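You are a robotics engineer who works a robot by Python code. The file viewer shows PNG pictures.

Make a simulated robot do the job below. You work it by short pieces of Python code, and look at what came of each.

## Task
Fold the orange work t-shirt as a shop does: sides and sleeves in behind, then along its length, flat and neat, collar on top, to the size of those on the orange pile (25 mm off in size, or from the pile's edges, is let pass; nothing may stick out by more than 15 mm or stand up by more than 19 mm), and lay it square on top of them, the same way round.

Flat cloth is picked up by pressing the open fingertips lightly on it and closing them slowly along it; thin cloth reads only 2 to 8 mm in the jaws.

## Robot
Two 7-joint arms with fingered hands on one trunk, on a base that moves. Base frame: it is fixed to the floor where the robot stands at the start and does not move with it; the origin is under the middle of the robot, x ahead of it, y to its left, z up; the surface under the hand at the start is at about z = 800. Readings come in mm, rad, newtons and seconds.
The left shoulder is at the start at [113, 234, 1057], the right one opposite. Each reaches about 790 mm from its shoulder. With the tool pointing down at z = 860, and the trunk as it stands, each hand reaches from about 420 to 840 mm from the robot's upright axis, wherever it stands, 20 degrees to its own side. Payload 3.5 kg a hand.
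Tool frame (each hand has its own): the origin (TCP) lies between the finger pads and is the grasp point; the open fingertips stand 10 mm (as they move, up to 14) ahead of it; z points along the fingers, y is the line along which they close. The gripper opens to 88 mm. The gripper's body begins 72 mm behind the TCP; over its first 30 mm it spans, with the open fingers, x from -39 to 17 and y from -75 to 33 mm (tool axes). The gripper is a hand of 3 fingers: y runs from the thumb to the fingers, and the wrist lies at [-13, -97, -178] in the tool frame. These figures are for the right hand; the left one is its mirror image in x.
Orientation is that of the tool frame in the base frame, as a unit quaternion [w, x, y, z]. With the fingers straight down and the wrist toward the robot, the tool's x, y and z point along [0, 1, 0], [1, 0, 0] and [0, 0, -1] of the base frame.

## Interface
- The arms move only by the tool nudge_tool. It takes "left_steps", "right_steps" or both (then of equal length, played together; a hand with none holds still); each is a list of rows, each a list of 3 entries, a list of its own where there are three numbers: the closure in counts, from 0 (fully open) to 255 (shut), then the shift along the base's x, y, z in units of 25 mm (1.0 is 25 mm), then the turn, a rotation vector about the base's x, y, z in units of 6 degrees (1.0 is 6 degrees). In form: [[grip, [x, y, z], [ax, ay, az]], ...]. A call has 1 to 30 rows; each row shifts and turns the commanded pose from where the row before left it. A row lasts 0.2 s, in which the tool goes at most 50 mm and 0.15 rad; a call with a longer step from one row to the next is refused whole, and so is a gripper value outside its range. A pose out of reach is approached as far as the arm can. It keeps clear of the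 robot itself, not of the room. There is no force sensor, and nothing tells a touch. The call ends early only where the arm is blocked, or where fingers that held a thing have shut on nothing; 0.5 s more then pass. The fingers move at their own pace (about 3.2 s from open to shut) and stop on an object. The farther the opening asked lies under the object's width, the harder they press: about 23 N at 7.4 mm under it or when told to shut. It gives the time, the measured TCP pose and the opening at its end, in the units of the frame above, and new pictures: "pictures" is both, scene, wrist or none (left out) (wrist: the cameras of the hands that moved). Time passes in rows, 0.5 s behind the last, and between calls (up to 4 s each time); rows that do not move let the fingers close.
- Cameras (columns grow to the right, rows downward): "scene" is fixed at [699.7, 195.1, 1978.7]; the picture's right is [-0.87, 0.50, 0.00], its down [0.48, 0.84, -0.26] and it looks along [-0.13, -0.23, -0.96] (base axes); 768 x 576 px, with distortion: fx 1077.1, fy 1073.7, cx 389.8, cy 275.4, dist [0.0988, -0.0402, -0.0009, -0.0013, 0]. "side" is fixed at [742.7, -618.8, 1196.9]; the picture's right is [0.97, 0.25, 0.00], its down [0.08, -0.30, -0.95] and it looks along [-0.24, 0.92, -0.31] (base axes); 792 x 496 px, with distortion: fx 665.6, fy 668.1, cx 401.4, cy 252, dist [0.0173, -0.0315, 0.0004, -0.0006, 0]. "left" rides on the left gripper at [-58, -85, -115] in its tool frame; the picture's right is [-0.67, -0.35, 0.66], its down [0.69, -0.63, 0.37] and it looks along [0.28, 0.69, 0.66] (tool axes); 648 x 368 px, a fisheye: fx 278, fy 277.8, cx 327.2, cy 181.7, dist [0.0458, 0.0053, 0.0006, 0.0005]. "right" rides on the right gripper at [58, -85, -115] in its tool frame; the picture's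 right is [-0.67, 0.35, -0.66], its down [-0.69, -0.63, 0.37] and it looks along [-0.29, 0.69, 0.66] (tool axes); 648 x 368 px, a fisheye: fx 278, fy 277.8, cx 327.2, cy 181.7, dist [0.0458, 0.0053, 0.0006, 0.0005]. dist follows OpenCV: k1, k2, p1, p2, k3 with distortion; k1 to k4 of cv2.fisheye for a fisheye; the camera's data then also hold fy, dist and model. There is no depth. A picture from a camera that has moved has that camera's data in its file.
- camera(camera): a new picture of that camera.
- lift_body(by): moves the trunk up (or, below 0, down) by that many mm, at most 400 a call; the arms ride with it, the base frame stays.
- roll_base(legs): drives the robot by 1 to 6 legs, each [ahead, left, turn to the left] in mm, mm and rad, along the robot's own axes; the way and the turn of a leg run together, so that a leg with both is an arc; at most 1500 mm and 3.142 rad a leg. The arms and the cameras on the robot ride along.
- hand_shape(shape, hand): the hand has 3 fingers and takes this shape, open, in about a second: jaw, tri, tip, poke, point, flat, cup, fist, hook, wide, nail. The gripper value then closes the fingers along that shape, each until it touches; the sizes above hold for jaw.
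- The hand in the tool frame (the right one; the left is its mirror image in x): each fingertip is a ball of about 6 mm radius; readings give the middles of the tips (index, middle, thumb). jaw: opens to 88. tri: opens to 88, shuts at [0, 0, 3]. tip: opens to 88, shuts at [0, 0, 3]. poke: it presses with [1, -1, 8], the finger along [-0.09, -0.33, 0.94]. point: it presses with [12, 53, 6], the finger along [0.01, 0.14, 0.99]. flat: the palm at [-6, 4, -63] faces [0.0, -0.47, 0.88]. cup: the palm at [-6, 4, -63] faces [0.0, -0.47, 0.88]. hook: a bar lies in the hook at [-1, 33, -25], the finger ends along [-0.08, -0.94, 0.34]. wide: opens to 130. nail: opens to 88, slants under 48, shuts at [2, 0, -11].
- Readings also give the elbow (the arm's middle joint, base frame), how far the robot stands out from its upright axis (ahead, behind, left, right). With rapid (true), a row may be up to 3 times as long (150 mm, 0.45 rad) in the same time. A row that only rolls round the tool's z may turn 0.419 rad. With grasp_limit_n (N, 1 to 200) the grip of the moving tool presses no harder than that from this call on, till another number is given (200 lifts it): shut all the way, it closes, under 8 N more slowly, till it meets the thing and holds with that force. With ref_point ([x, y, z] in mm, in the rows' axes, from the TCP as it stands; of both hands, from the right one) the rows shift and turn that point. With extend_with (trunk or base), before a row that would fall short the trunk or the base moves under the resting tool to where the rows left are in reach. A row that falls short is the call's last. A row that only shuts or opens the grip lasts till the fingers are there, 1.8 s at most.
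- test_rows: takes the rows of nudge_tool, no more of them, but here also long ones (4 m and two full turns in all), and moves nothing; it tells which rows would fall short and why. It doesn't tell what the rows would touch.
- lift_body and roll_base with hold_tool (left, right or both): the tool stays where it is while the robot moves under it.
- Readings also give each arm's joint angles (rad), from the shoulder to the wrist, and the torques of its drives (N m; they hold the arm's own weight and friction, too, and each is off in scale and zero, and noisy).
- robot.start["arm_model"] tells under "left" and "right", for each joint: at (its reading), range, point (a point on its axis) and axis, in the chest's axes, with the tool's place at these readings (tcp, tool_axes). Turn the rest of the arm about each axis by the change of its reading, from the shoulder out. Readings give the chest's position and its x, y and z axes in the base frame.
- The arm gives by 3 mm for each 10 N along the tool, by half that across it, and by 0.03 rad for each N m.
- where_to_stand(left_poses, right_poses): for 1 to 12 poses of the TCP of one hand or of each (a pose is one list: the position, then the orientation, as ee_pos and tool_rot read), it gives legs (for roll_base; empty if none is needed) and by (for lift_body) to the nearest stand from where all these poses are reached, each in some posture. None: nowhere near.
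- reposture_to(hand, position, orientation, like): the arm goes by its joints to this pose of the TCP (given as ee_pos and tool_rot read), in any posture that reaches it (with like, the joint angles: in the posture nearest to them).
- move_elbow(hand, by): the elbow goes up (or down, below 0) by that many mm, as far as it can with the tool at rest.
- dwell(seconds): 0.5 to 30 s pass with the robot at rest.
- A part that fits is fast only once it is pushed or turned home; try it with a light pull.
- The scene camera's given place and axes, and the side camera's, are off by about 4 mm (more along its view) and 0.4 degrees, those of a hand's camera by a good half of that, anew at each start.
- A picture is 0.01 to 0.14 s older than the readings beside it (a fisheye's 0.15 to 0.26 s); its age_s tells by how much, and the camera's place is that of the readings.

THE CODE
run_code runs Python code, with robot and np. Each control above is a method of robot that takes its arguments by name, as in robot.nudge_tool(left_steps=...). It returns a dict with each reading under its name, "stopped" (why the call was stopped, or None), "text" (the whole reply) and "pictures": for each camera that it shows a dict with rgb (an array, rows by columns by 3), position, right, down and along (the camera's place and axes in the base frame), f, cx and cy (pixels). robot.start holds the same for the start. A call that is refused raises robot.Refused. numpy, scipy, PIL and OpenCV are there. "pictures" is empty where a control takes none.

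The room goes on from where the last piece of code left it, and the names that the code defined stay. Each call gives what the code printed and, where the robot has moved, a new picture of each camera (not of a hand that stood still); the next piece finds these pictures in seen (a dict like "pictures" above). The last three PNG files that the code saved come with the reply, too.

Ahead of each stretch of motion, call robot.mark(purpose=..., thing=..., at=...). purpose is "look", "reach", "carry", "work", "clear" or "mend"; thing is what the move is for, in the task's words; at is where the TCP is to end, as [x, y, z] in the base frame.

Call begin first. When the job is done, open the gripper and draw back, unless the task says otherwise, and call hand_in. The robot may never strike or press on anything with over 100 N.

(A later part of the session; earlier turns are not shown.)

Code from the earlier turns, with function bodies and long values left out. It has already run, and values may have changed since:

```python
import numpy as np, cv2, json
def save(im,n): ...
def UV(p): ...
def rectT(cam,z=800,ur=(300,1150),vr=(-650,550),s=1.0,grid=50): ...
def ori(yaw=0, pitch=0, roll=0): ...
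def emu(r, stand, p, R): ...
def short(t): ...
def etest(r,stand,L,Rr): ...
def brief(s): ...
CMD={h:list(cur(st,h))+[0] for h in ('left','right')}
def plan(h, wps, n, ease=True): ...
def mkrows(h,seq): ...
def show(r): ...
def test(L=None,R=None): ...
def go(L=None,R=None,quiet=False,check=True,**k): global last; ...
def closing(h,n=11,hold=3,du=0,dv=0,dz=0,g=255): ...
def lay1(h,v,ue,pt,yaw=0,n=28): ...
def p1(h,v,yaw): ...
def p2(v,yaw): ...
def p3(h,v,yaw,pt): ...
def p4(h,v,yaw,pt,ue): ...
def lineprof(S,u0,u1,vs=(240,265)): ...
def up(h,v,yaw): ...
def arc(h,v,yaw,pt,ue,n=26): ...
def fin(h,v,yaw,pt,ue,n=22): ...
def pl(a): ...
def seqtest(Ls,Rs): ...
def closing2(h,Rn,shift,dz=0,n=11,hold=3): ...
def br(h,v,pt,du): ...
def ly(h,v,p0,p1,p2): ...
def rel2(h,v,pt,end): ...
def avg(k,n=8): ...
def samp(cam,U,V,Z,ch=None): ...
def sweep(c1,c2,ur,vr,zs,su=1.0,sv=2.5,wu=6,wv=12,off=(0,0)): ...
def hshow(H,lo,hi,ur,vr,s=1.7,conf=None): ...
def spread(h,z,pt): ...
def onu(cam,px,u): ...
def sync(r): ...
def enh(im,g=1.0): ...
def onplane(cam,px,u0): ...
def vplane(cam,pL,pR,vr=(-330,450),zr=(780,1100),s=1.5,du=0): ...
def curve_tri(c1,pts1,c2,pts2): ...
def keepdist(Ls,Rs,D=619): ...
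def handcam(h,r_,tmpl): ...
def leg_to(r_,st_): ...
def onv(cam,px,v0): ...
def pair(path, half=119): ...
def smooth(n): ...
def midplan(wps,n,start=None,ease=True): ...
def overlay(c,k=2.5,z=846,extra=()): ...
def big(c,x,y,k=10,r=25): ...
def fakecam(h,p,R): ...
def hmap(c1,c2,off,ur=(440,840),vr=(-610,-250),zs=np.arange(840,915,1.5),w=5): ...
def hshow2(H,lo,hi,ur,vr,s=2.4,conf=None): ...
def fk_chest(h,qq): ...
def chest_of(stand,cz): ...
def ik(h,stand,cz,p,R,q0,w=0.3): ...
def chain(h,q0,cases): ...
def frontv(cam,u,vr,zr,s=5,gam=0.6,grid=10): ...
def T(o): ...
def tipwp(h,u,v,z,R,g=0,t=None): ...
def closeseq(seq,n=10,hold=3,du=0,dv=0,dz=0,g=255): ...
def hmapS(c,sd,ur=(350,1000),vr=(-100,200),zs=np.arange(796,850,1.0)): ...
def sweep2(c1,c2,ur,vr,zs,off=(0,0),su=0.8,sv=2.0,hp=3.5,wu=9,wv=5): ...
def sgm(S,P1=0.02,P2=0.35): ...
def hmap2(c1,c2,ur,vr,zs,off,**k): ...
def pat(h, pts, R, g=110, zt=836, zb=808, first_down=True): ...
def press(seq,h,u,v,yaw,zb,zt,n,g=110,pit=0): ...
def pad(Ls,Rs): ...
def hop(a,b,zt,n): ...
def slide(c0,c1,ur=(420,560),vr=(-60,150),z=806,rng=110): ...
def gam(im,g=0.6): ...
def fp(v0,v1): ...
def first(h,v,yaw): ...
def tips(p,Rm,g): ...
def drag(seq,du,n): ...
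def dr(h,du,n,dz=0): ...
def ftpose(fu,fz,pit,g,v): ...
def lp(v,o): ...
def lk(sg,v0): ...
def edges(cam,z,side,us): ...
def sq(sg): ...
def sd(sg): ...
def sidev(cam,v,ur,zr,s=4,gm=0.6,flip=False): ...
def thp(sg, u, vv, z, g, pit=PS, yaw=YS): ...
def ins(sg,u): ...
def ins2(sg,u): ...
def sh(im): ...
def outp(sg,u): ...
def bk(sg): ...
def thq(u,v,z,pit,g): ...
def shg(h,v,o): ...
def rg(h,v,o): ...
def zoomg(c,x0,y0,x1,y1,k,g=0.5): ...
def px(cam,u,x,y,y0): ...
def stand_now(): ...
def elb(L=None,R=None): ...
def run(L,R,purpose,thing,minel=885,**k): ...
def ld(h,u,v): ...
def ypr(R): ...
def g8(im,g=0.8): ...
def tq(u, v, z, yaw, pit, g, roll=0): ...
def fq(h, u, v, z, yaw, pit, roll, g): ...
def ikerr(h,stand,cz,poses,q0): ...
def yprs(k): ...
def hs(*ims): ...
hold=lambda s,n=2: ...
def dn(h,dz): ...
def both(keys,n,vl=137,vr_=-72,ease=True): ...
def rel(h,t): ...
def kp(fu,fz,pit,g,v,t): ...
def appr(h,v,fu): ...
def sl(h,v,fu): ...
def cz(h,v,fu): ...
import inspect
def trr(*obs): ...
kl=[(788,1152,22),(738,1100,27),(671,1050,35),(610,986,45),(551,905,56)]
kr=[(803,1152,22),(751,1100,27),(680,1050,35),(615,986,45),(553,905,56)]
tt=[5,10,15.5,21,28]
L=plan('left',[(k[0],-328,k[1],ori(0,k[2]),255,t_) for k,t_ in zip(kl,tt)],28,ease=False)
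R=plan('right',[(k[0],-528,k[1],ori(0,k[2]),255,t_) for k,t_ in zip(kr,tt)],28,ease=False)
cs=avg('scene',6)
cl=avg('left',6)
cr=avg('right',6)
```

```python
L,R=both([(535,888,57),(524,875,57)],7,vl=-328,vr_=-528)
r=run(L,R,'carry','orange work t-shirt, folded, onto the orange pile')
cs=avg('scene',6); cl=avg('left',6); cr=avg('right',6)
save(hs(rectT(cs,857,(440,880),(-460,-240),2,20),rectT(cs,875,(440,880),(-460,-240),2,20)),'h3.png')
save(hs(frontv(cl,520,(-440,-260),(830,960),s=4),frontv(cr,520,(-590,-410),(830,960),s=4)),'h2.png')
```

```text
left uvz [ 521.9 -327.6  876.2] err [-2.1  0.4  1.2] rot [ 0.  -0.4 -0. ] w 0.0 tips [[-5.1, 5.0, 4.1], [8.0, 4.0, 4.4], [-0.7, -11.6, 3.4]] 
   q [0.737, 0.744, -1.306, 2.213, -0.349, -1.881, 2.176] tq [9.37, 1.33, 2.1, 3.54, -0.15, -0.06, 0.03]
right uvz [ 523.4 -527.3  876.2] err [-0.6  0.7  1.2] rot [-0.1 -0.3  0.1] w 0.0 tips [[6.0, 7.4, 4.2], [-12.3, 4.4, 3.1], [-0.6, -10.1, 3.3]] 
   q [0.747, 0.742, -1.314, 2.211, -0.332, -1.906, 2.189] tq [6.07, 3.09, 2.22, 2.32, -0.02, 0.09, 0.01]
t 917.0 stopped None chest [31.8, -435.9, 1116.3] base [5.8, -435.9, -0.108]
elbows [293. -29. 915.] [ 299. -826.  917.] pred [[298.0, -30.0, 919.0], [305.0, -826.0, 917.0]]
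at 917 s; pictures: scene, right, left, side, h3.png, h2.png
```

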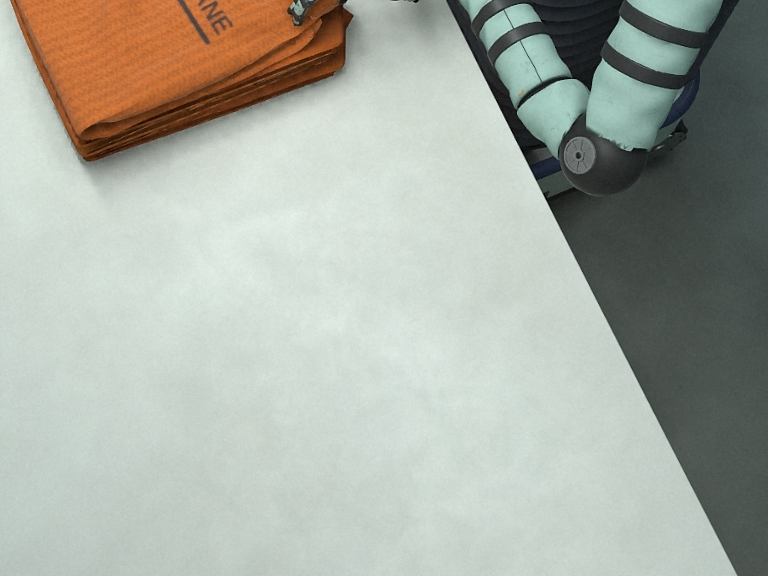

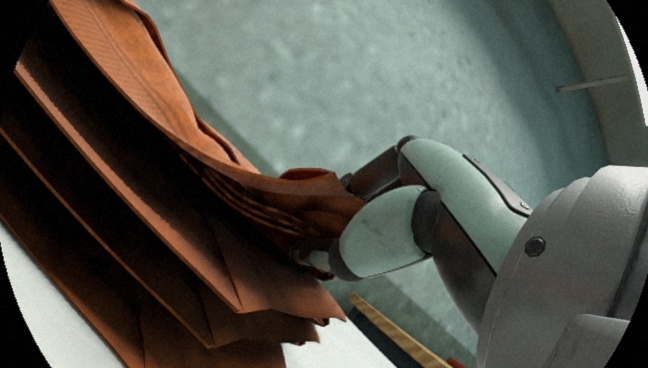

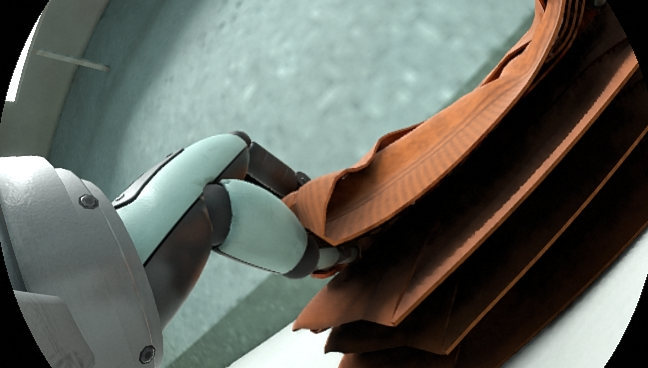

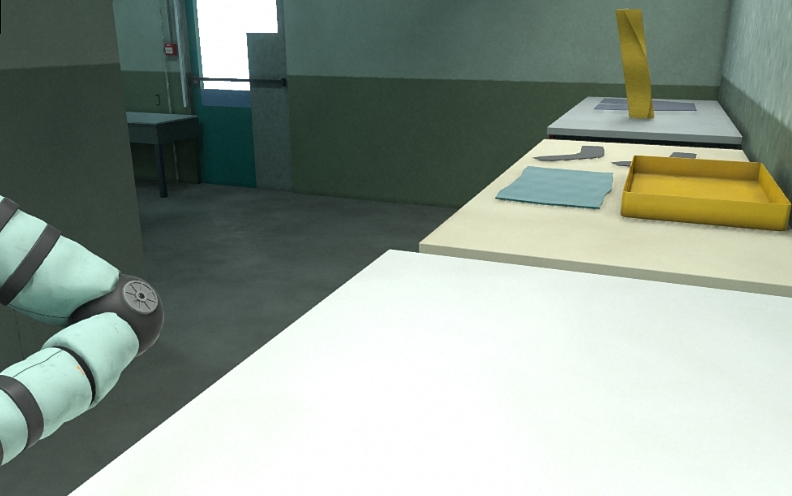

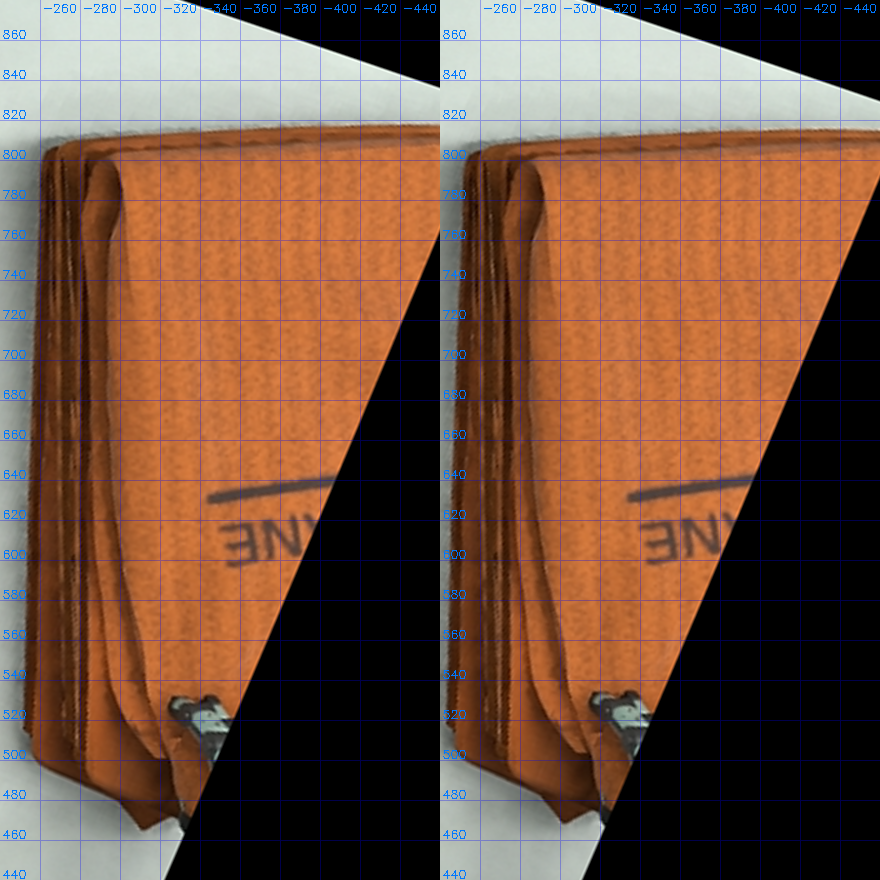

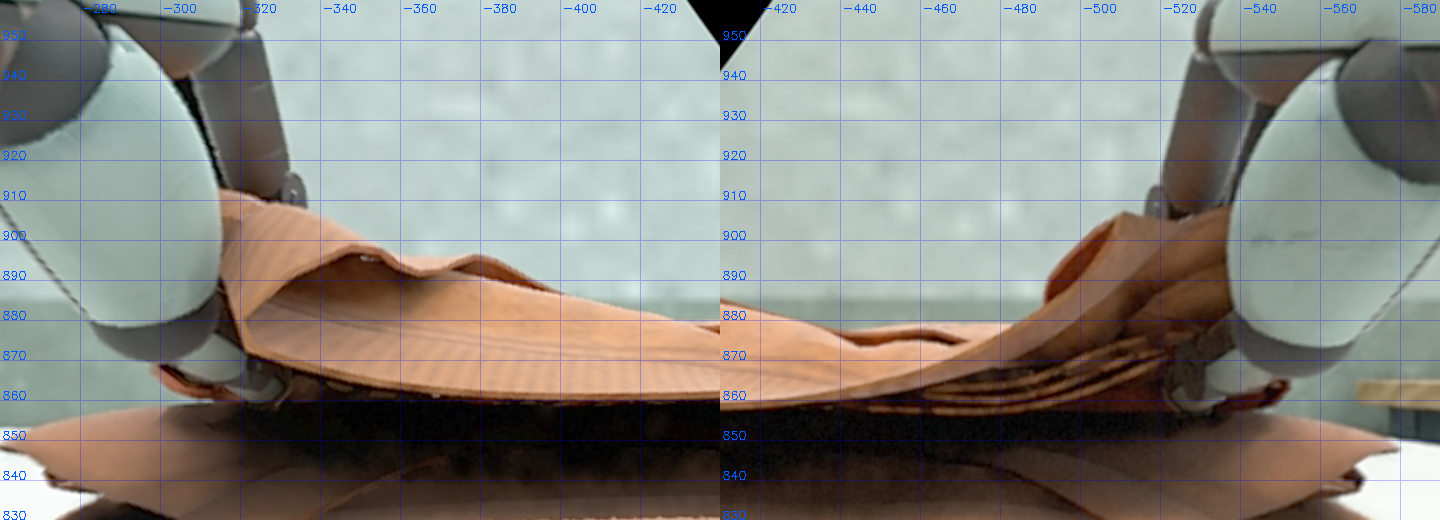

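```python
cl=avg('left',12); cr=avg('right',12)
print(UV(cl['position']).round(0),UV(cr['position']).round(0))
ims=[]
for u_ in (450,465,480):
    a=frontv(cl,u_,(-540,-300),(835,905),s=5,grid=10,gam=0.5); b=frontv(cr,u_,(-540,-300),(835,905),s=5,grid=10,gam=0.5)
    ims.append(((a.astype(int)+b.astype(int))//2).astype(np.uint8))
    if u_==465: save(np.vstack([a,b]),'h2.png')
save(np.vstack(ims),'h1.png')
```

```text
[ 380. -386.  866.] [ 380. -469.  867.]
at 917 s; pictures: h2.png, h1.png
```

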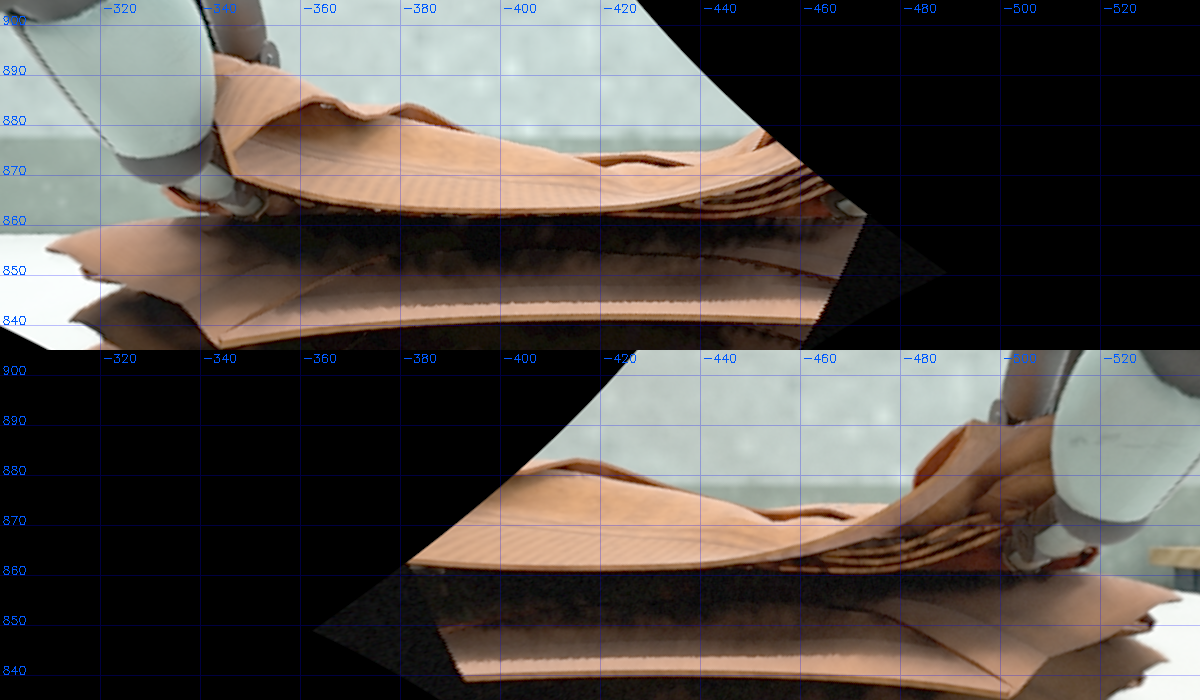

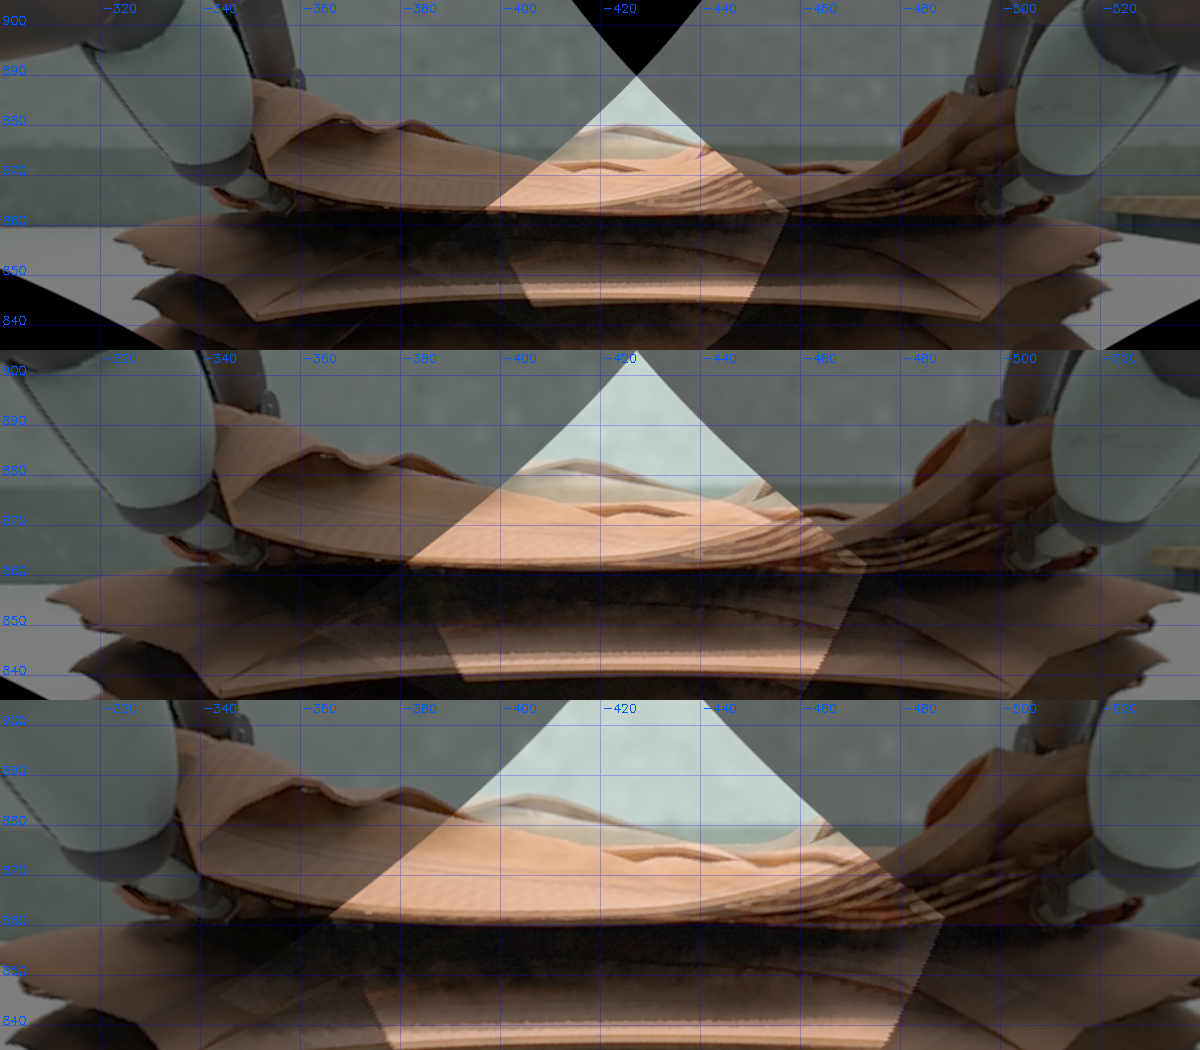

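```python
L=rel('left',(521,-328,868.5)); R=rel('right',(521,-528,868.5))
print([UV(a[0]).round(0).tolist() for a in L])
r=run(L,R,'clear','orange work t-shirt, folded, on the orange pile')
cs=avg('scene',6); cl=avg('left',6); cr=avg('right',6)
save(hs(rectT(cs,857,(440,880),(-460,-240),2,20),rectT(cs,875,(440,880),(-460,-240),2,20)),'h3.png')
save(hs(frontv(cl,490,(-440,-260),(830,960),s=4),frontv(cr,490,(-590,-410),(830,960),s=4)),'h2.png')
```

```text
[[525.0, -328.0, 878.0], [525.0, -328.0, 880.0], [527.0, -328.0, 882.0], [528.0, -328.0, 884.0], [529.0, -328.0, 885.0], [530.0, -328.0, 887.0], [531.0, -328.0, 887.0], [532.0, -328.0, 888.0], [529.0, -328.0, 887.0], [523.0, -328.0, 887.0], [516.0, -328.0, 887.0], [509.0, -328.0, 887.0], [500.0, -328.0, 888.0], [490.0, -328.0, 888.0]]
left uvz [ 488.7 -327.5  888.7] err [-1.4  0.5  0.8] rot [-0.   0.1 -0.1] w 37.5 tips [[-4.6, 23.5, 3.1], [8.7, 25.4, 2.8], [1.3, -24.7, 1.7]] 
   q [0.696, 0.744, -1.285, 2.367, -0.227, -1.986, 2.1] tq [9.38, 1.91, 2.04, 4.13, -0.65, -0.23, 0.1]
right uvz [ 489.2 -527.6  889.2] err [-1.   0.4  1.3] rot [-0.2 -0.2  0.1] w 38.0 tips [[4.8, 24.0, 3.3], [-8.5, 25.1, 3.0], [0.0, -25.8, 1.9]] 
   q [0.703, 0.737, -1.292, 2.365, -0.222, -2.009, 2.108] tq [7.28, 2.39, 2.91, 3.41, -0.71, -0.31, 0.02]
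t 920.5 stopped None chest [31.5, -436.0, 1116.7] base [5.7, -435.9, -0.108]
elbows [284. -27. 910.] [ 290. -828.  910.] pred [[282.0, -28.0, 908.0], [289.0, -828.0, 905.0]]
at 920 s; pictures: scene, right, left, side, h3.png, h2.png
```

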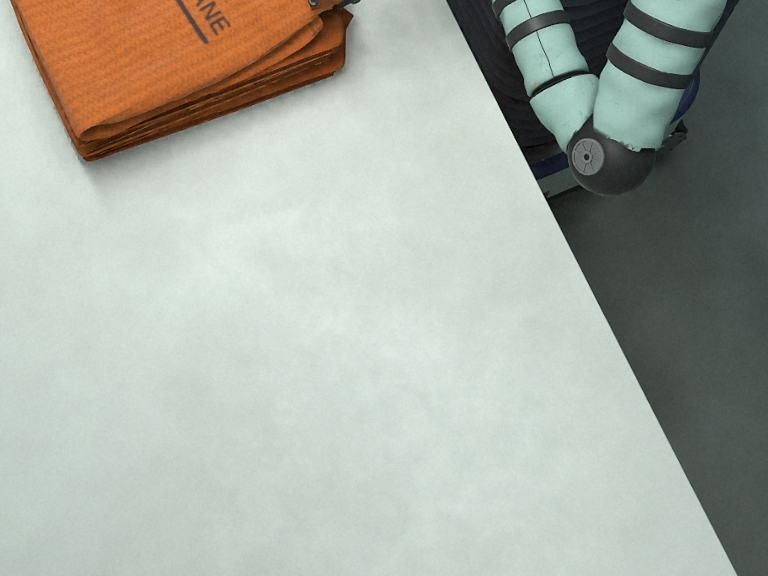

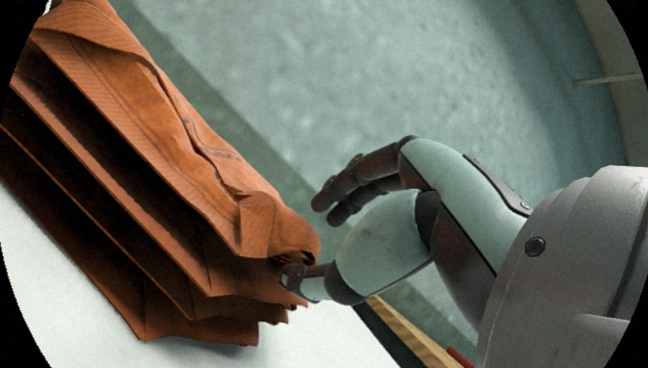

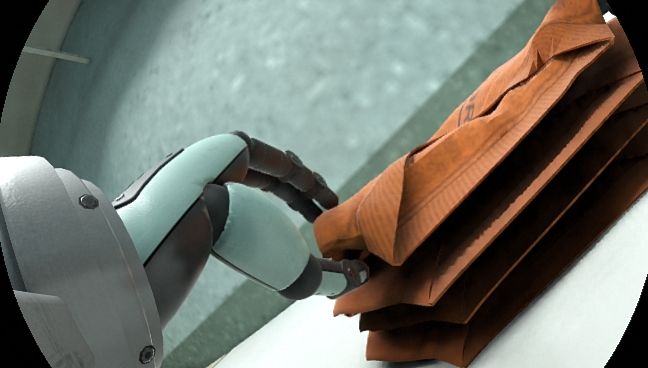

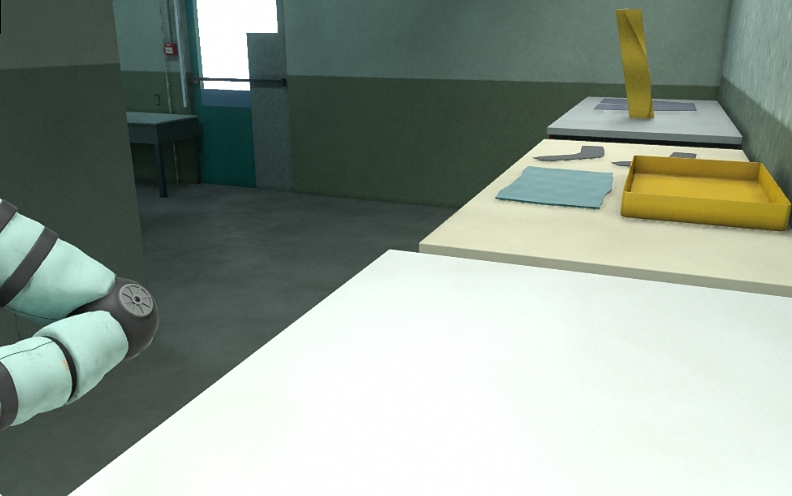

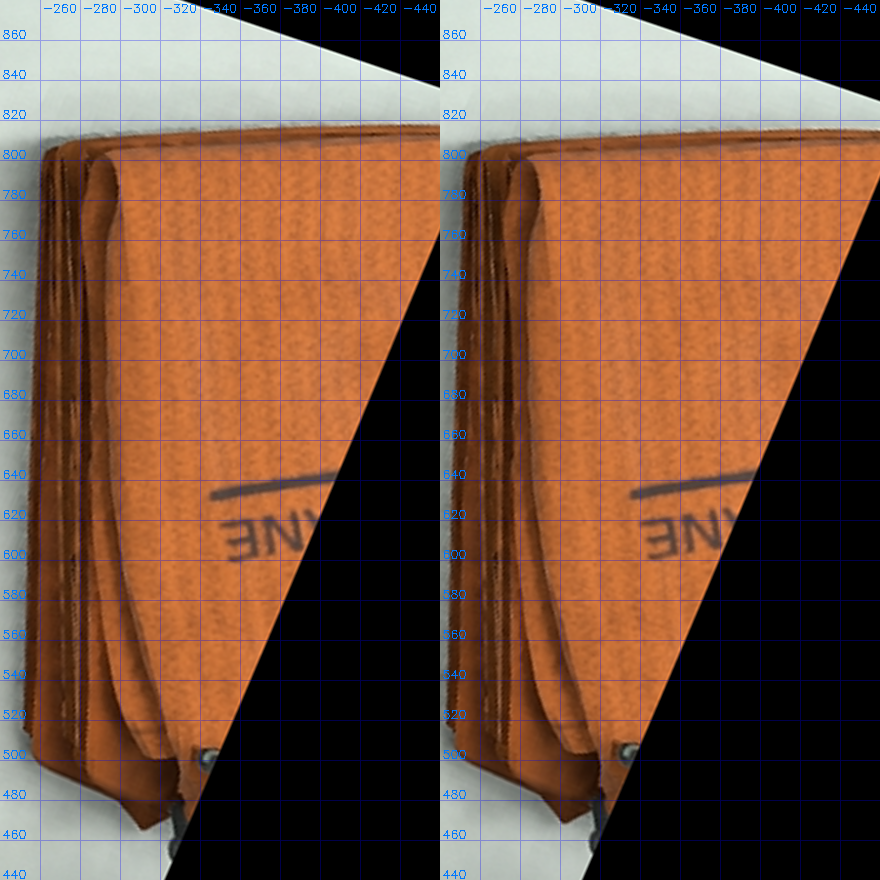

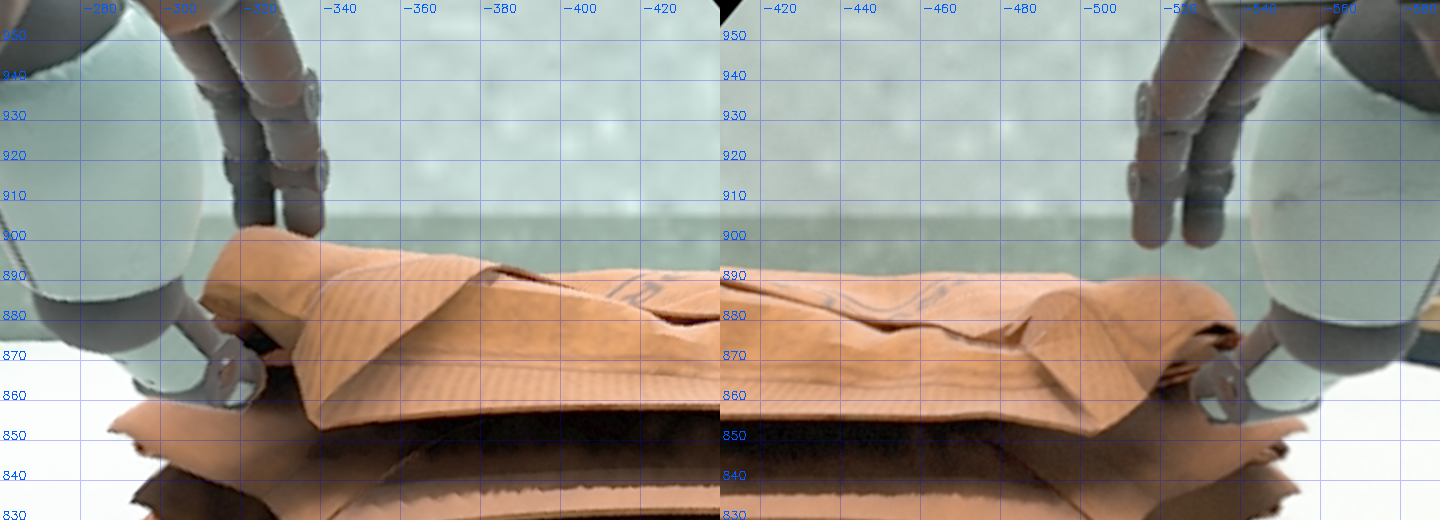

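```python
def lookpath(h,s):
    vv=lambda d:-420+s*d
    v0=UV(CMD[h][0])[1]
    return plan(h,[(474,v0+s*7,892,ori(0,51),140,2.5),(478,v0+s*20,935,ori(-s*2,42),130,6),(545,vv(135),1000,ori(-s*8,12),115,12),(556,vv(150),1035,ori(-s*14,-12),110,17)],17,ease=False)
L=lookpath('left',1); R=lookpath('right',-1)
r=run(L,R,'reach','orange work t-shirt on the pile, to press it flat')
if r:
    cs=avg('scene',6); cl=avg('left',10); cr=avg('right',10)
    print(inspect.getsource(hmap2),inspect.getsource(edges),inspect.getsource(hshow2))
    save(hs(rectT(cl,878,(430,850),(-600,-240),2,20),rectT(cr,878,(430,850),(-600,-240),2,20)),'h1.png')
```

```text
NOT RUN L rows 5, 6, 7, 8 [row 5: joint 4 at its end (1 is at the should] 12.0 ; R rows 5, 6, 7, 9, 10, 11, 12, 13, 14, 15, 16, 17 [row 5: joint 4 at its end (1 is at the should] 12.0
at 920 s; pictures: scene, side
```

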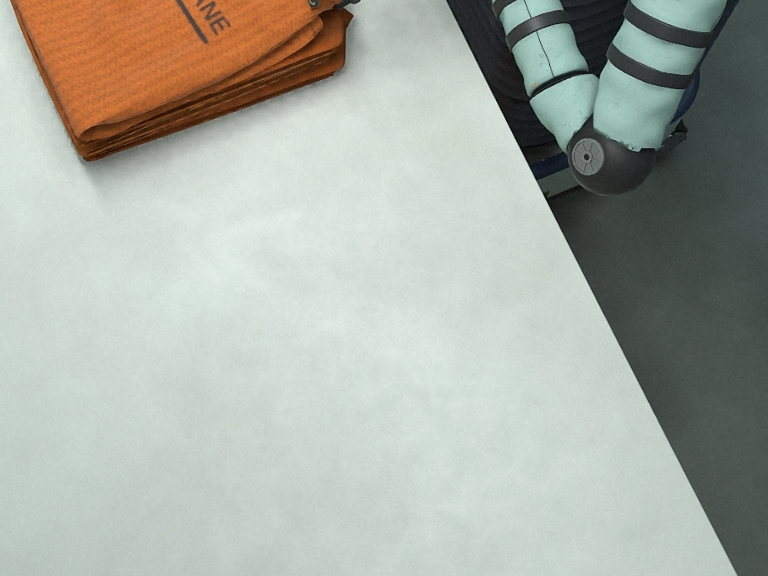

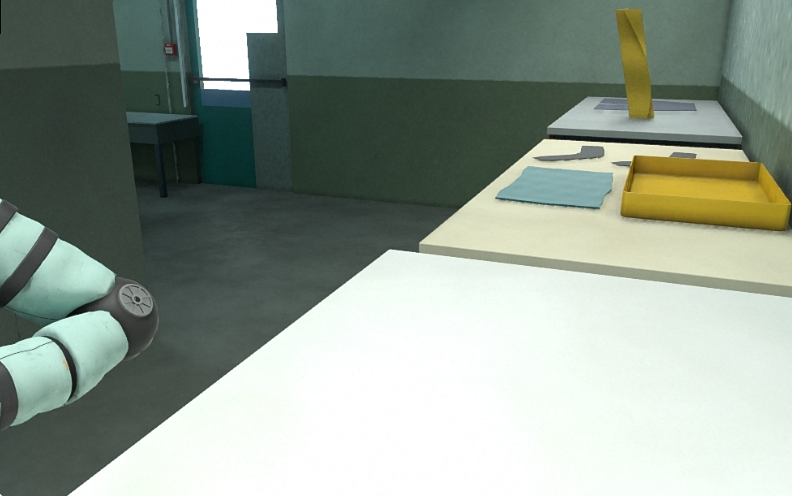

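```python
def lookpath(h,s,u1=478,u2=492,u3=555):
    vv=lambda d:-420+s*d
    v0=UV(CMD[h][0])[1]
    return plan(h,[(u1,v0+s*9,891,ori(0,49),142,2.5),(u2,v0+s*30,928,ori(-s*2,38),130,6),(u3,vv(145),990,ori(-s*8,12),115,12),(560,vv(150),1035,ori(-s*14,-12),110,17)],17,ease=False)
for a in ((478,492,555),(480,500,560),(480,505,570)):
    L=lookpath('left',1,*a); R=lookpath('right',-1,*a); print(a,brief(test(L,R)))
    print([tips(*x)[1].tolist() for x in L[:8]])
```

```text
(478, 492, 555) L rows 6, 7, 8, 9, 10, 11, 12, 13, 14, 15, 16, 17 [row 6: the arm would meet the robot's body] 14.0 ; R rows 6, 7, 8, 9, 10, 11, 12, 13, 14, 15, 16, 17 [row 6: joint 4 at its end (1 is at the should] 13.0
[[468.0, -325.0, 867.0], [463.0, -321.0, 869.0], [462.0, -316.0, 872.0], [464.0, -310.0, 883.0], [467.0, -303.0, 896.0], [471.0, -297.0, 909.0], [478.0, -292.0, 921.0], [488.0, -287.0, 933.0]]
(480, 500, 560) L rows 7, 8, 9, 10, 11, 12, 13, 14, 15, 16, 17 [row 7: the arm would meet the robot's body] 12.0 ; R rows 7, 8, 9, 10, 11, 12, 13, 14, 15, 16, 17 [row 7: the arm would meet the robot's body] 13.0
[[469.0, -325.0, 867.0], [465.0, -321.0, 869.0], [464.0, -316.0, 872.0], [467.0, -310.0, 883.0], [473.0, -303.0, 896.0], [479.0, -297.0, 909.0], [487.0, -292.0, 921.0], [498.0, -287.0, 933.0]]
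(480, 505, 570) every row is in reach | 
[[469.0, -325.0, 867.0], [465.0, -321.0, 869.0], [465.0, -316.0, 872.0], [469.0, -310.0, 883.0], [476.0, -303.0, 896.0], [484.0, -297.0, 909.0], [493.0, -292.0, 921.0], [505.0, -287.0, 933.0]]
at 920 s; pictures: scene, side
```

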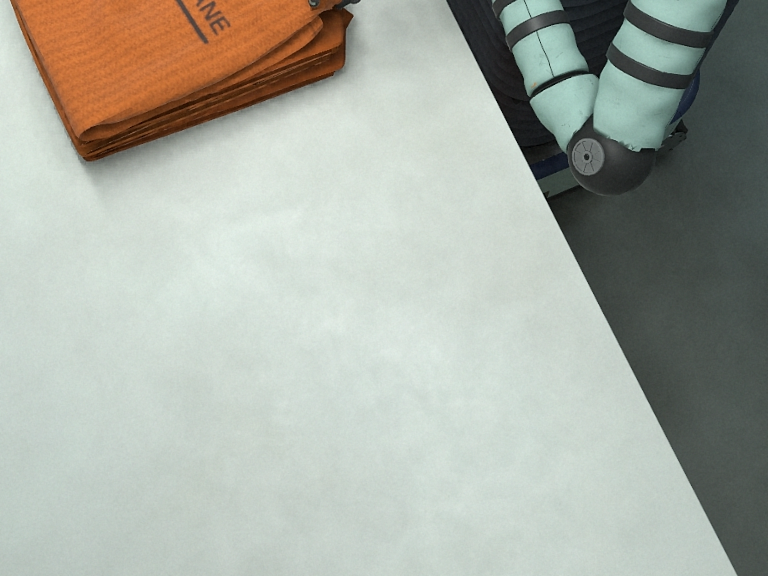

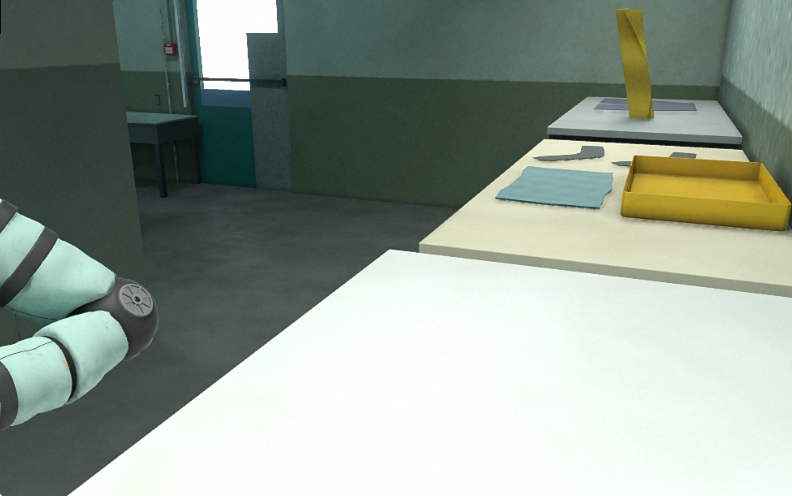

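```python
def lookpath(h,s):
    vv=lambda d:-420+s*d
    v0=UV(CMD[h][0])[1]
    return plan(h,[(480,v0+s*15,891,ori(0,49),142,2.5),(505,v0+s*40,928,ori(-s*2,38),130,6),(572,vv(148),990,ori(-s*8,12),115,12),(562,vv(150),1035,ori(-s*14,-12),110,17)],17,ease=False)
L=lookpath('left',1); R=lookpath('right',-1)
r=run(L,R,'reach','orange work t-shirt on the pile, to press it flat')
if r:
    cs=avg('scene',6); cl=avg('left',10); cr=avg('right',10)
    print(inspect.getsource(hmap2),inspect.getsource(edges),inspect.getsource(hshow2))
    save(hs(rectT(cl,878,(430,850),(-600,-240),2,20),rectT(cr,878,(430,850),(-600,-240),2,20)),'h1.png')
```

```text
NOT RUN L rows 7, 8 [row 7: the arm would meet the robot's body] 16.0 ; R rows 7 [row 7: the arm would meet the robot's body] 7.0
at 920 s; pictures: scene, side
```

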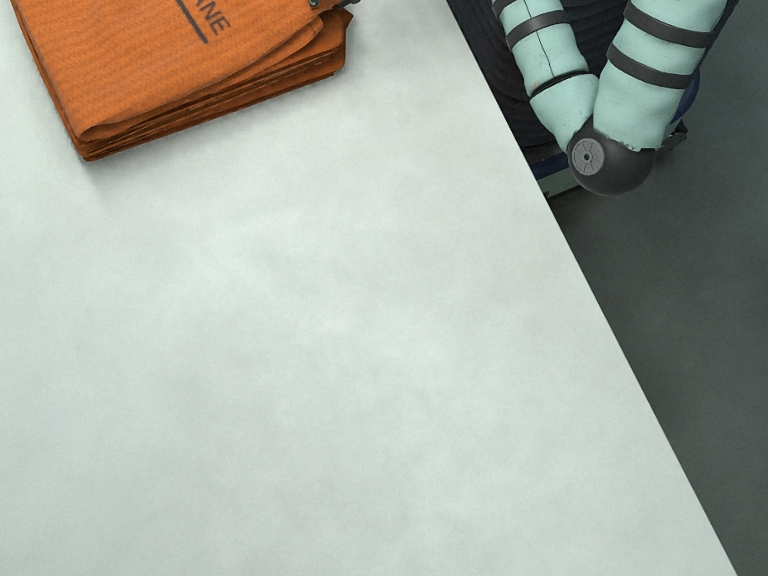

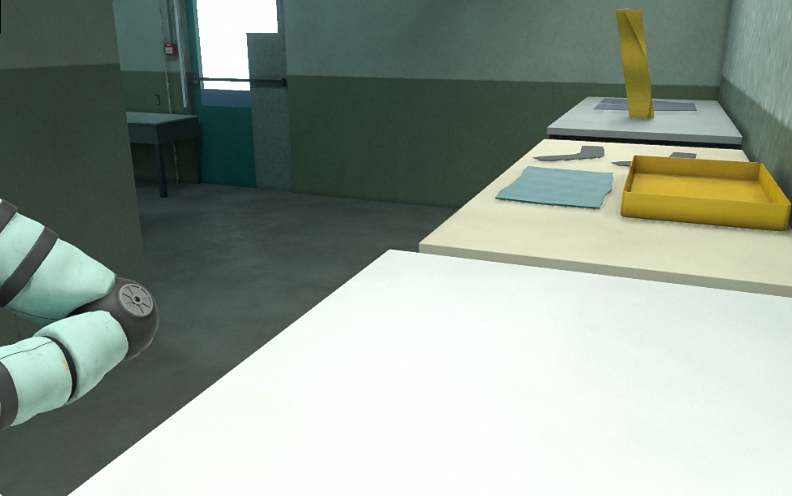

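```python
def lookpath(h,s):
    vv=lambda d:-420+s*d
    v0=UV(CMD[h][0])[1]
    return plan(h,[(481,v0+s*15,891,ori(0,49),142,2.5),(518,v0+s*44,930,ori(-s*2,39),130,6),(590,vv(150),985,ori(-s*8,14),115,12),(565,vv(150),1035,ori(-s*14,-12),110,18)],18,ease=False)
L=lookpath('left',1); R=lookpath('right',-1)
print([tips(*x)[1].tolist() for x in L[:8]])
r=run(L,R,'reach','orange work t-shirt on the pile, to press it flat')
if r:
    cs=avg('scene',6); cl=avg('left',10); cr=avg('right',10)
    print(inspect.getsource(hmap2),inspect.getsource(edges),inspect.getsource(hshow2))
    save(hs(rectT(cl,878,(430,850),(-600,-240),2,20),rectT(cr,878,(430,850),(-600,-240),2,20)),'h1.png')
```

```text
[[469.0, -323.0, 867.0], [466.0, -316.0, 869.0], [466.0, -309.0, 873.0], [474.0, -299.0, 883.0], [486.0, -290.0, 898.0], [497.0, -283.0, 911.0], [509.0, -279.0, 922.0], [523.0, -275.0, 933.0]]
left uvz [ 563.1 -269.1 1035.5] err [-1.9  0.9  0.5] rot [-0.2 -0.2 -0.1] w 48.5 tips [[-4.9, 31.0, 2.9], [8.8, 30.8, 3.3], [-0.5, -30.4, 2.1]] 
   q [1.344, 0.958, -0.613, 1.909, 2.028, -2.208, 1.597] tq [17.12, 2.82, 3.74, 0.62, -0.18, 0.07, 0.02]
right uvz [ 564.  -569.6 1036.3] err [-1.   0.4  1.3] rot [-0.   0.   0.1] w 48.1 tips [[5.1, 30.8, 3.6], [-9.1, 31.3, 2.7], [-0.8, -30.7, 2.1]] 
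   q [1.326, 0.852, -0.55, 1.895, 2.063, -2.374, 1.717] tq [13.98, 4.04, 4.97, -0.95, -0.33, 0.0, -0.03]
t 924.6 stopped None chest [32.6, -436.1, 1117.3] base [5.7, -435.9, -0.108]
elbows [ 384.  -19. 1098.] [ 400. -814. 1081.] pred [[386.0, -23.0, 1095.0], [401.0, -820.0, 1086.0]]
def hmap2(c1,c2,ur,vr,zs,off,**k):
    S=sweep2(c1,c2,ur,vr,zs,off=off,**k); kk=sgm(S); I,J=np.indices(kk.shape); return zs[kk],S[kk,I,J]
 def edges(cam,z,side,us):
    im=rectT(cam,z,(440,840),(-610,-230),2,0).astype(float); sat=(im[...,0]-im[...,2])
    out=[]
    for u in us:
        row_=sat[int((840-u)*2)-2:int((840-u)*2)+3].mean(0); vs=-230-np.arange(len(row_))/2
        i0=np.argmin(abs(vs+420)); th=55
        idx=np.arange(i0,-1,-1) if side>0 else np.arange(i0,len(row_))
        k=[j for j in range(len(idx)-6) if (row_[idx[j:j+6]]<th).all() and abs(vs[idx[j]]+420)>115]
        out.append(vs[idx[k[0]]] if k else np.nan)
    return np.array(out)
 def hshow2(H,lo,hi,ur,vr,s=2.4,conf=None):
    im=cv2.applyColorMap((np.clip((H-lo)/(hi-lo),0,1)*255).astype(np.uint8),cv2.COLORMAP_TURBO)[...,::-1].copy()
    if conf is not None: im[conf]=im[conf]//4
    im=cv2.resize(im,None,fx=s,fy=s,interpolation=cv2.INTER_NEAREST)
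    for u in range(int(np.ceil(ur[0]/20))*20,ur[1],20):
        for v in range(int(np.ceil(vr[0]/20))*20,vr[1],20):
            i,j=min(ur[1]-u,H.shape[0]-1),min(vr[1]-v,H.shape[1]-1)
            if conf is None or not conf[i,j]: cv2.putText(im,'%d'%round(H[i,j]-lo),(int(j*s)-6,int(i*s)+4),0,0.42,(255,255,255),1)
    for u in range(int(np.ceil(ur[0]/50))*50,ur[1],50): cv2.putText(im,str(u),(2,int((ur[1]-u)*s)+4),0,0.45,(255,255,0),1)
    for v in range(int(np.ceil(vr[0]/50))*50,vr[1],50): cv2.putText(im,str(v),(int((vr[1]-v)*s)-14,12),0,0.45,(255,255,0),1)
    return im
at 925 s; pictures: scene, right, left, side, h1.png
```

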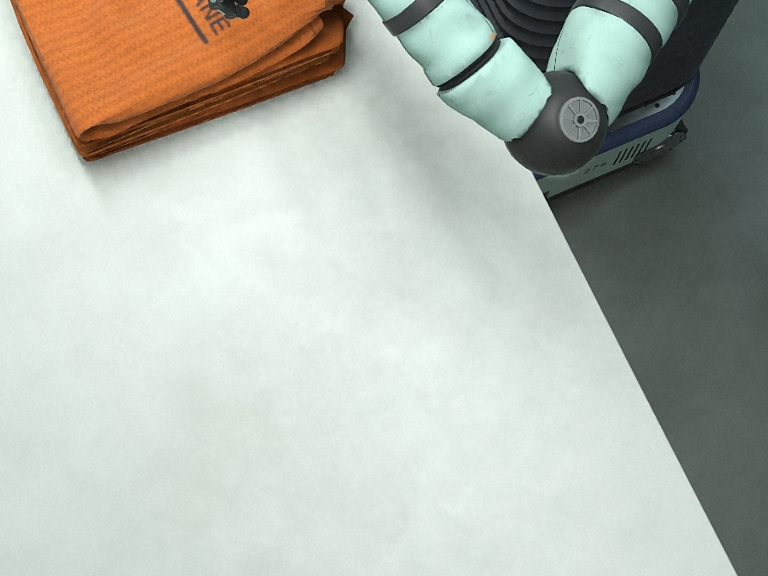

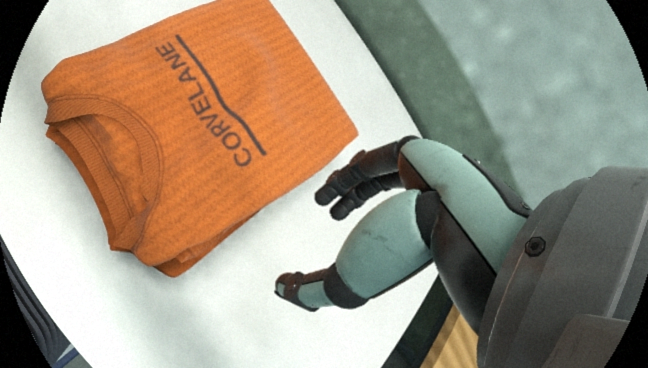

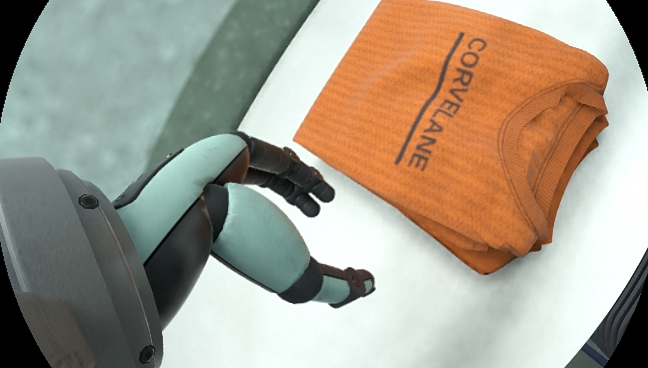

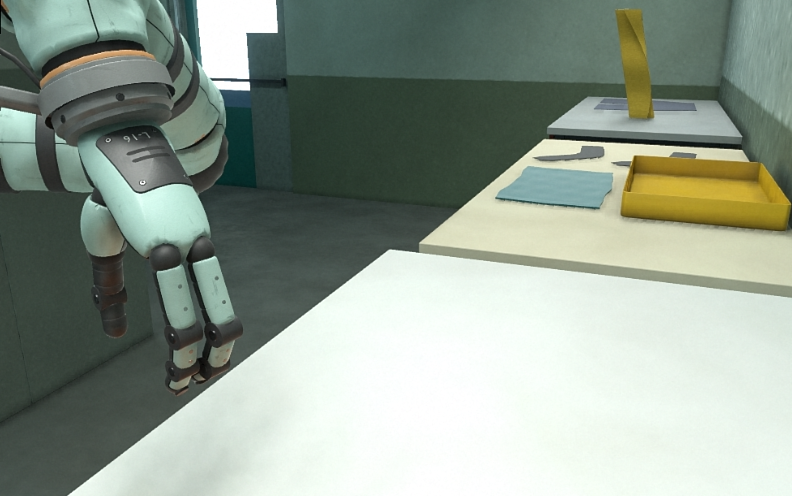

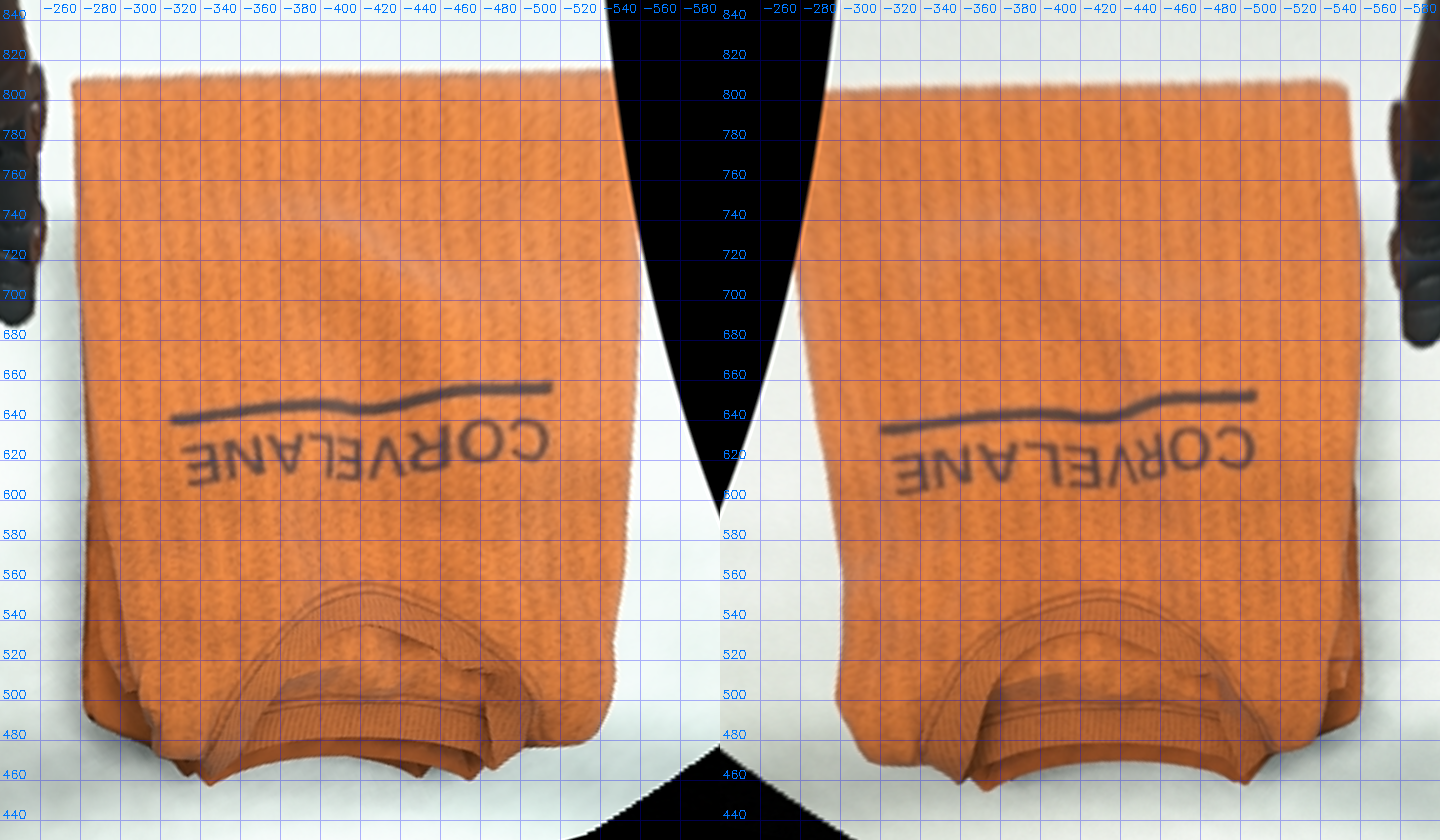

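```python
zs=np.arange(845,915,1.0)
H,Cf=hmap2(cl,cr,(440,840),(-610,-250),zs,(-4.8,0),wu=6,wv=4)
H0=H.copy(); Cf0=Cf.copy(); cl0,cr0=cl,cr
save(hshow2(H,857,902,(440,840),(-610,-250),2.6),'h1.png')
us=np.arange(510,801,20)
el=edges(cl,878,1,us); er=edges(cr,878,-1,us)
print(us);print(el);print(er);print(el-er)
save(zoomg(cs,20,0,360,170,4,0.7),'h2.png')
```

```text
[510 530 550 570 590 610 630 650 670 690 710 730 750 770 790]
[-280.5 -281.5 -282.5 -282.5 -283.  -284.  -282.5 -282.  -281.5 -280.
 -278.  -277.5 -277.5 -277.  -276.5]
[-561.5 -561.  -560.  -558.5 -558.  -557.  -558.5 -560.5 -561.5 -562.
 -562.5 -561.  -559.  -557.  -555.5]
[281.  279.5 277.5 276.  275.  273.  276.  278.5 280.  282.  284.5 283.5
 281.5 280.  279. ]
at 925 s; pictures: h1.png, h2.png
```

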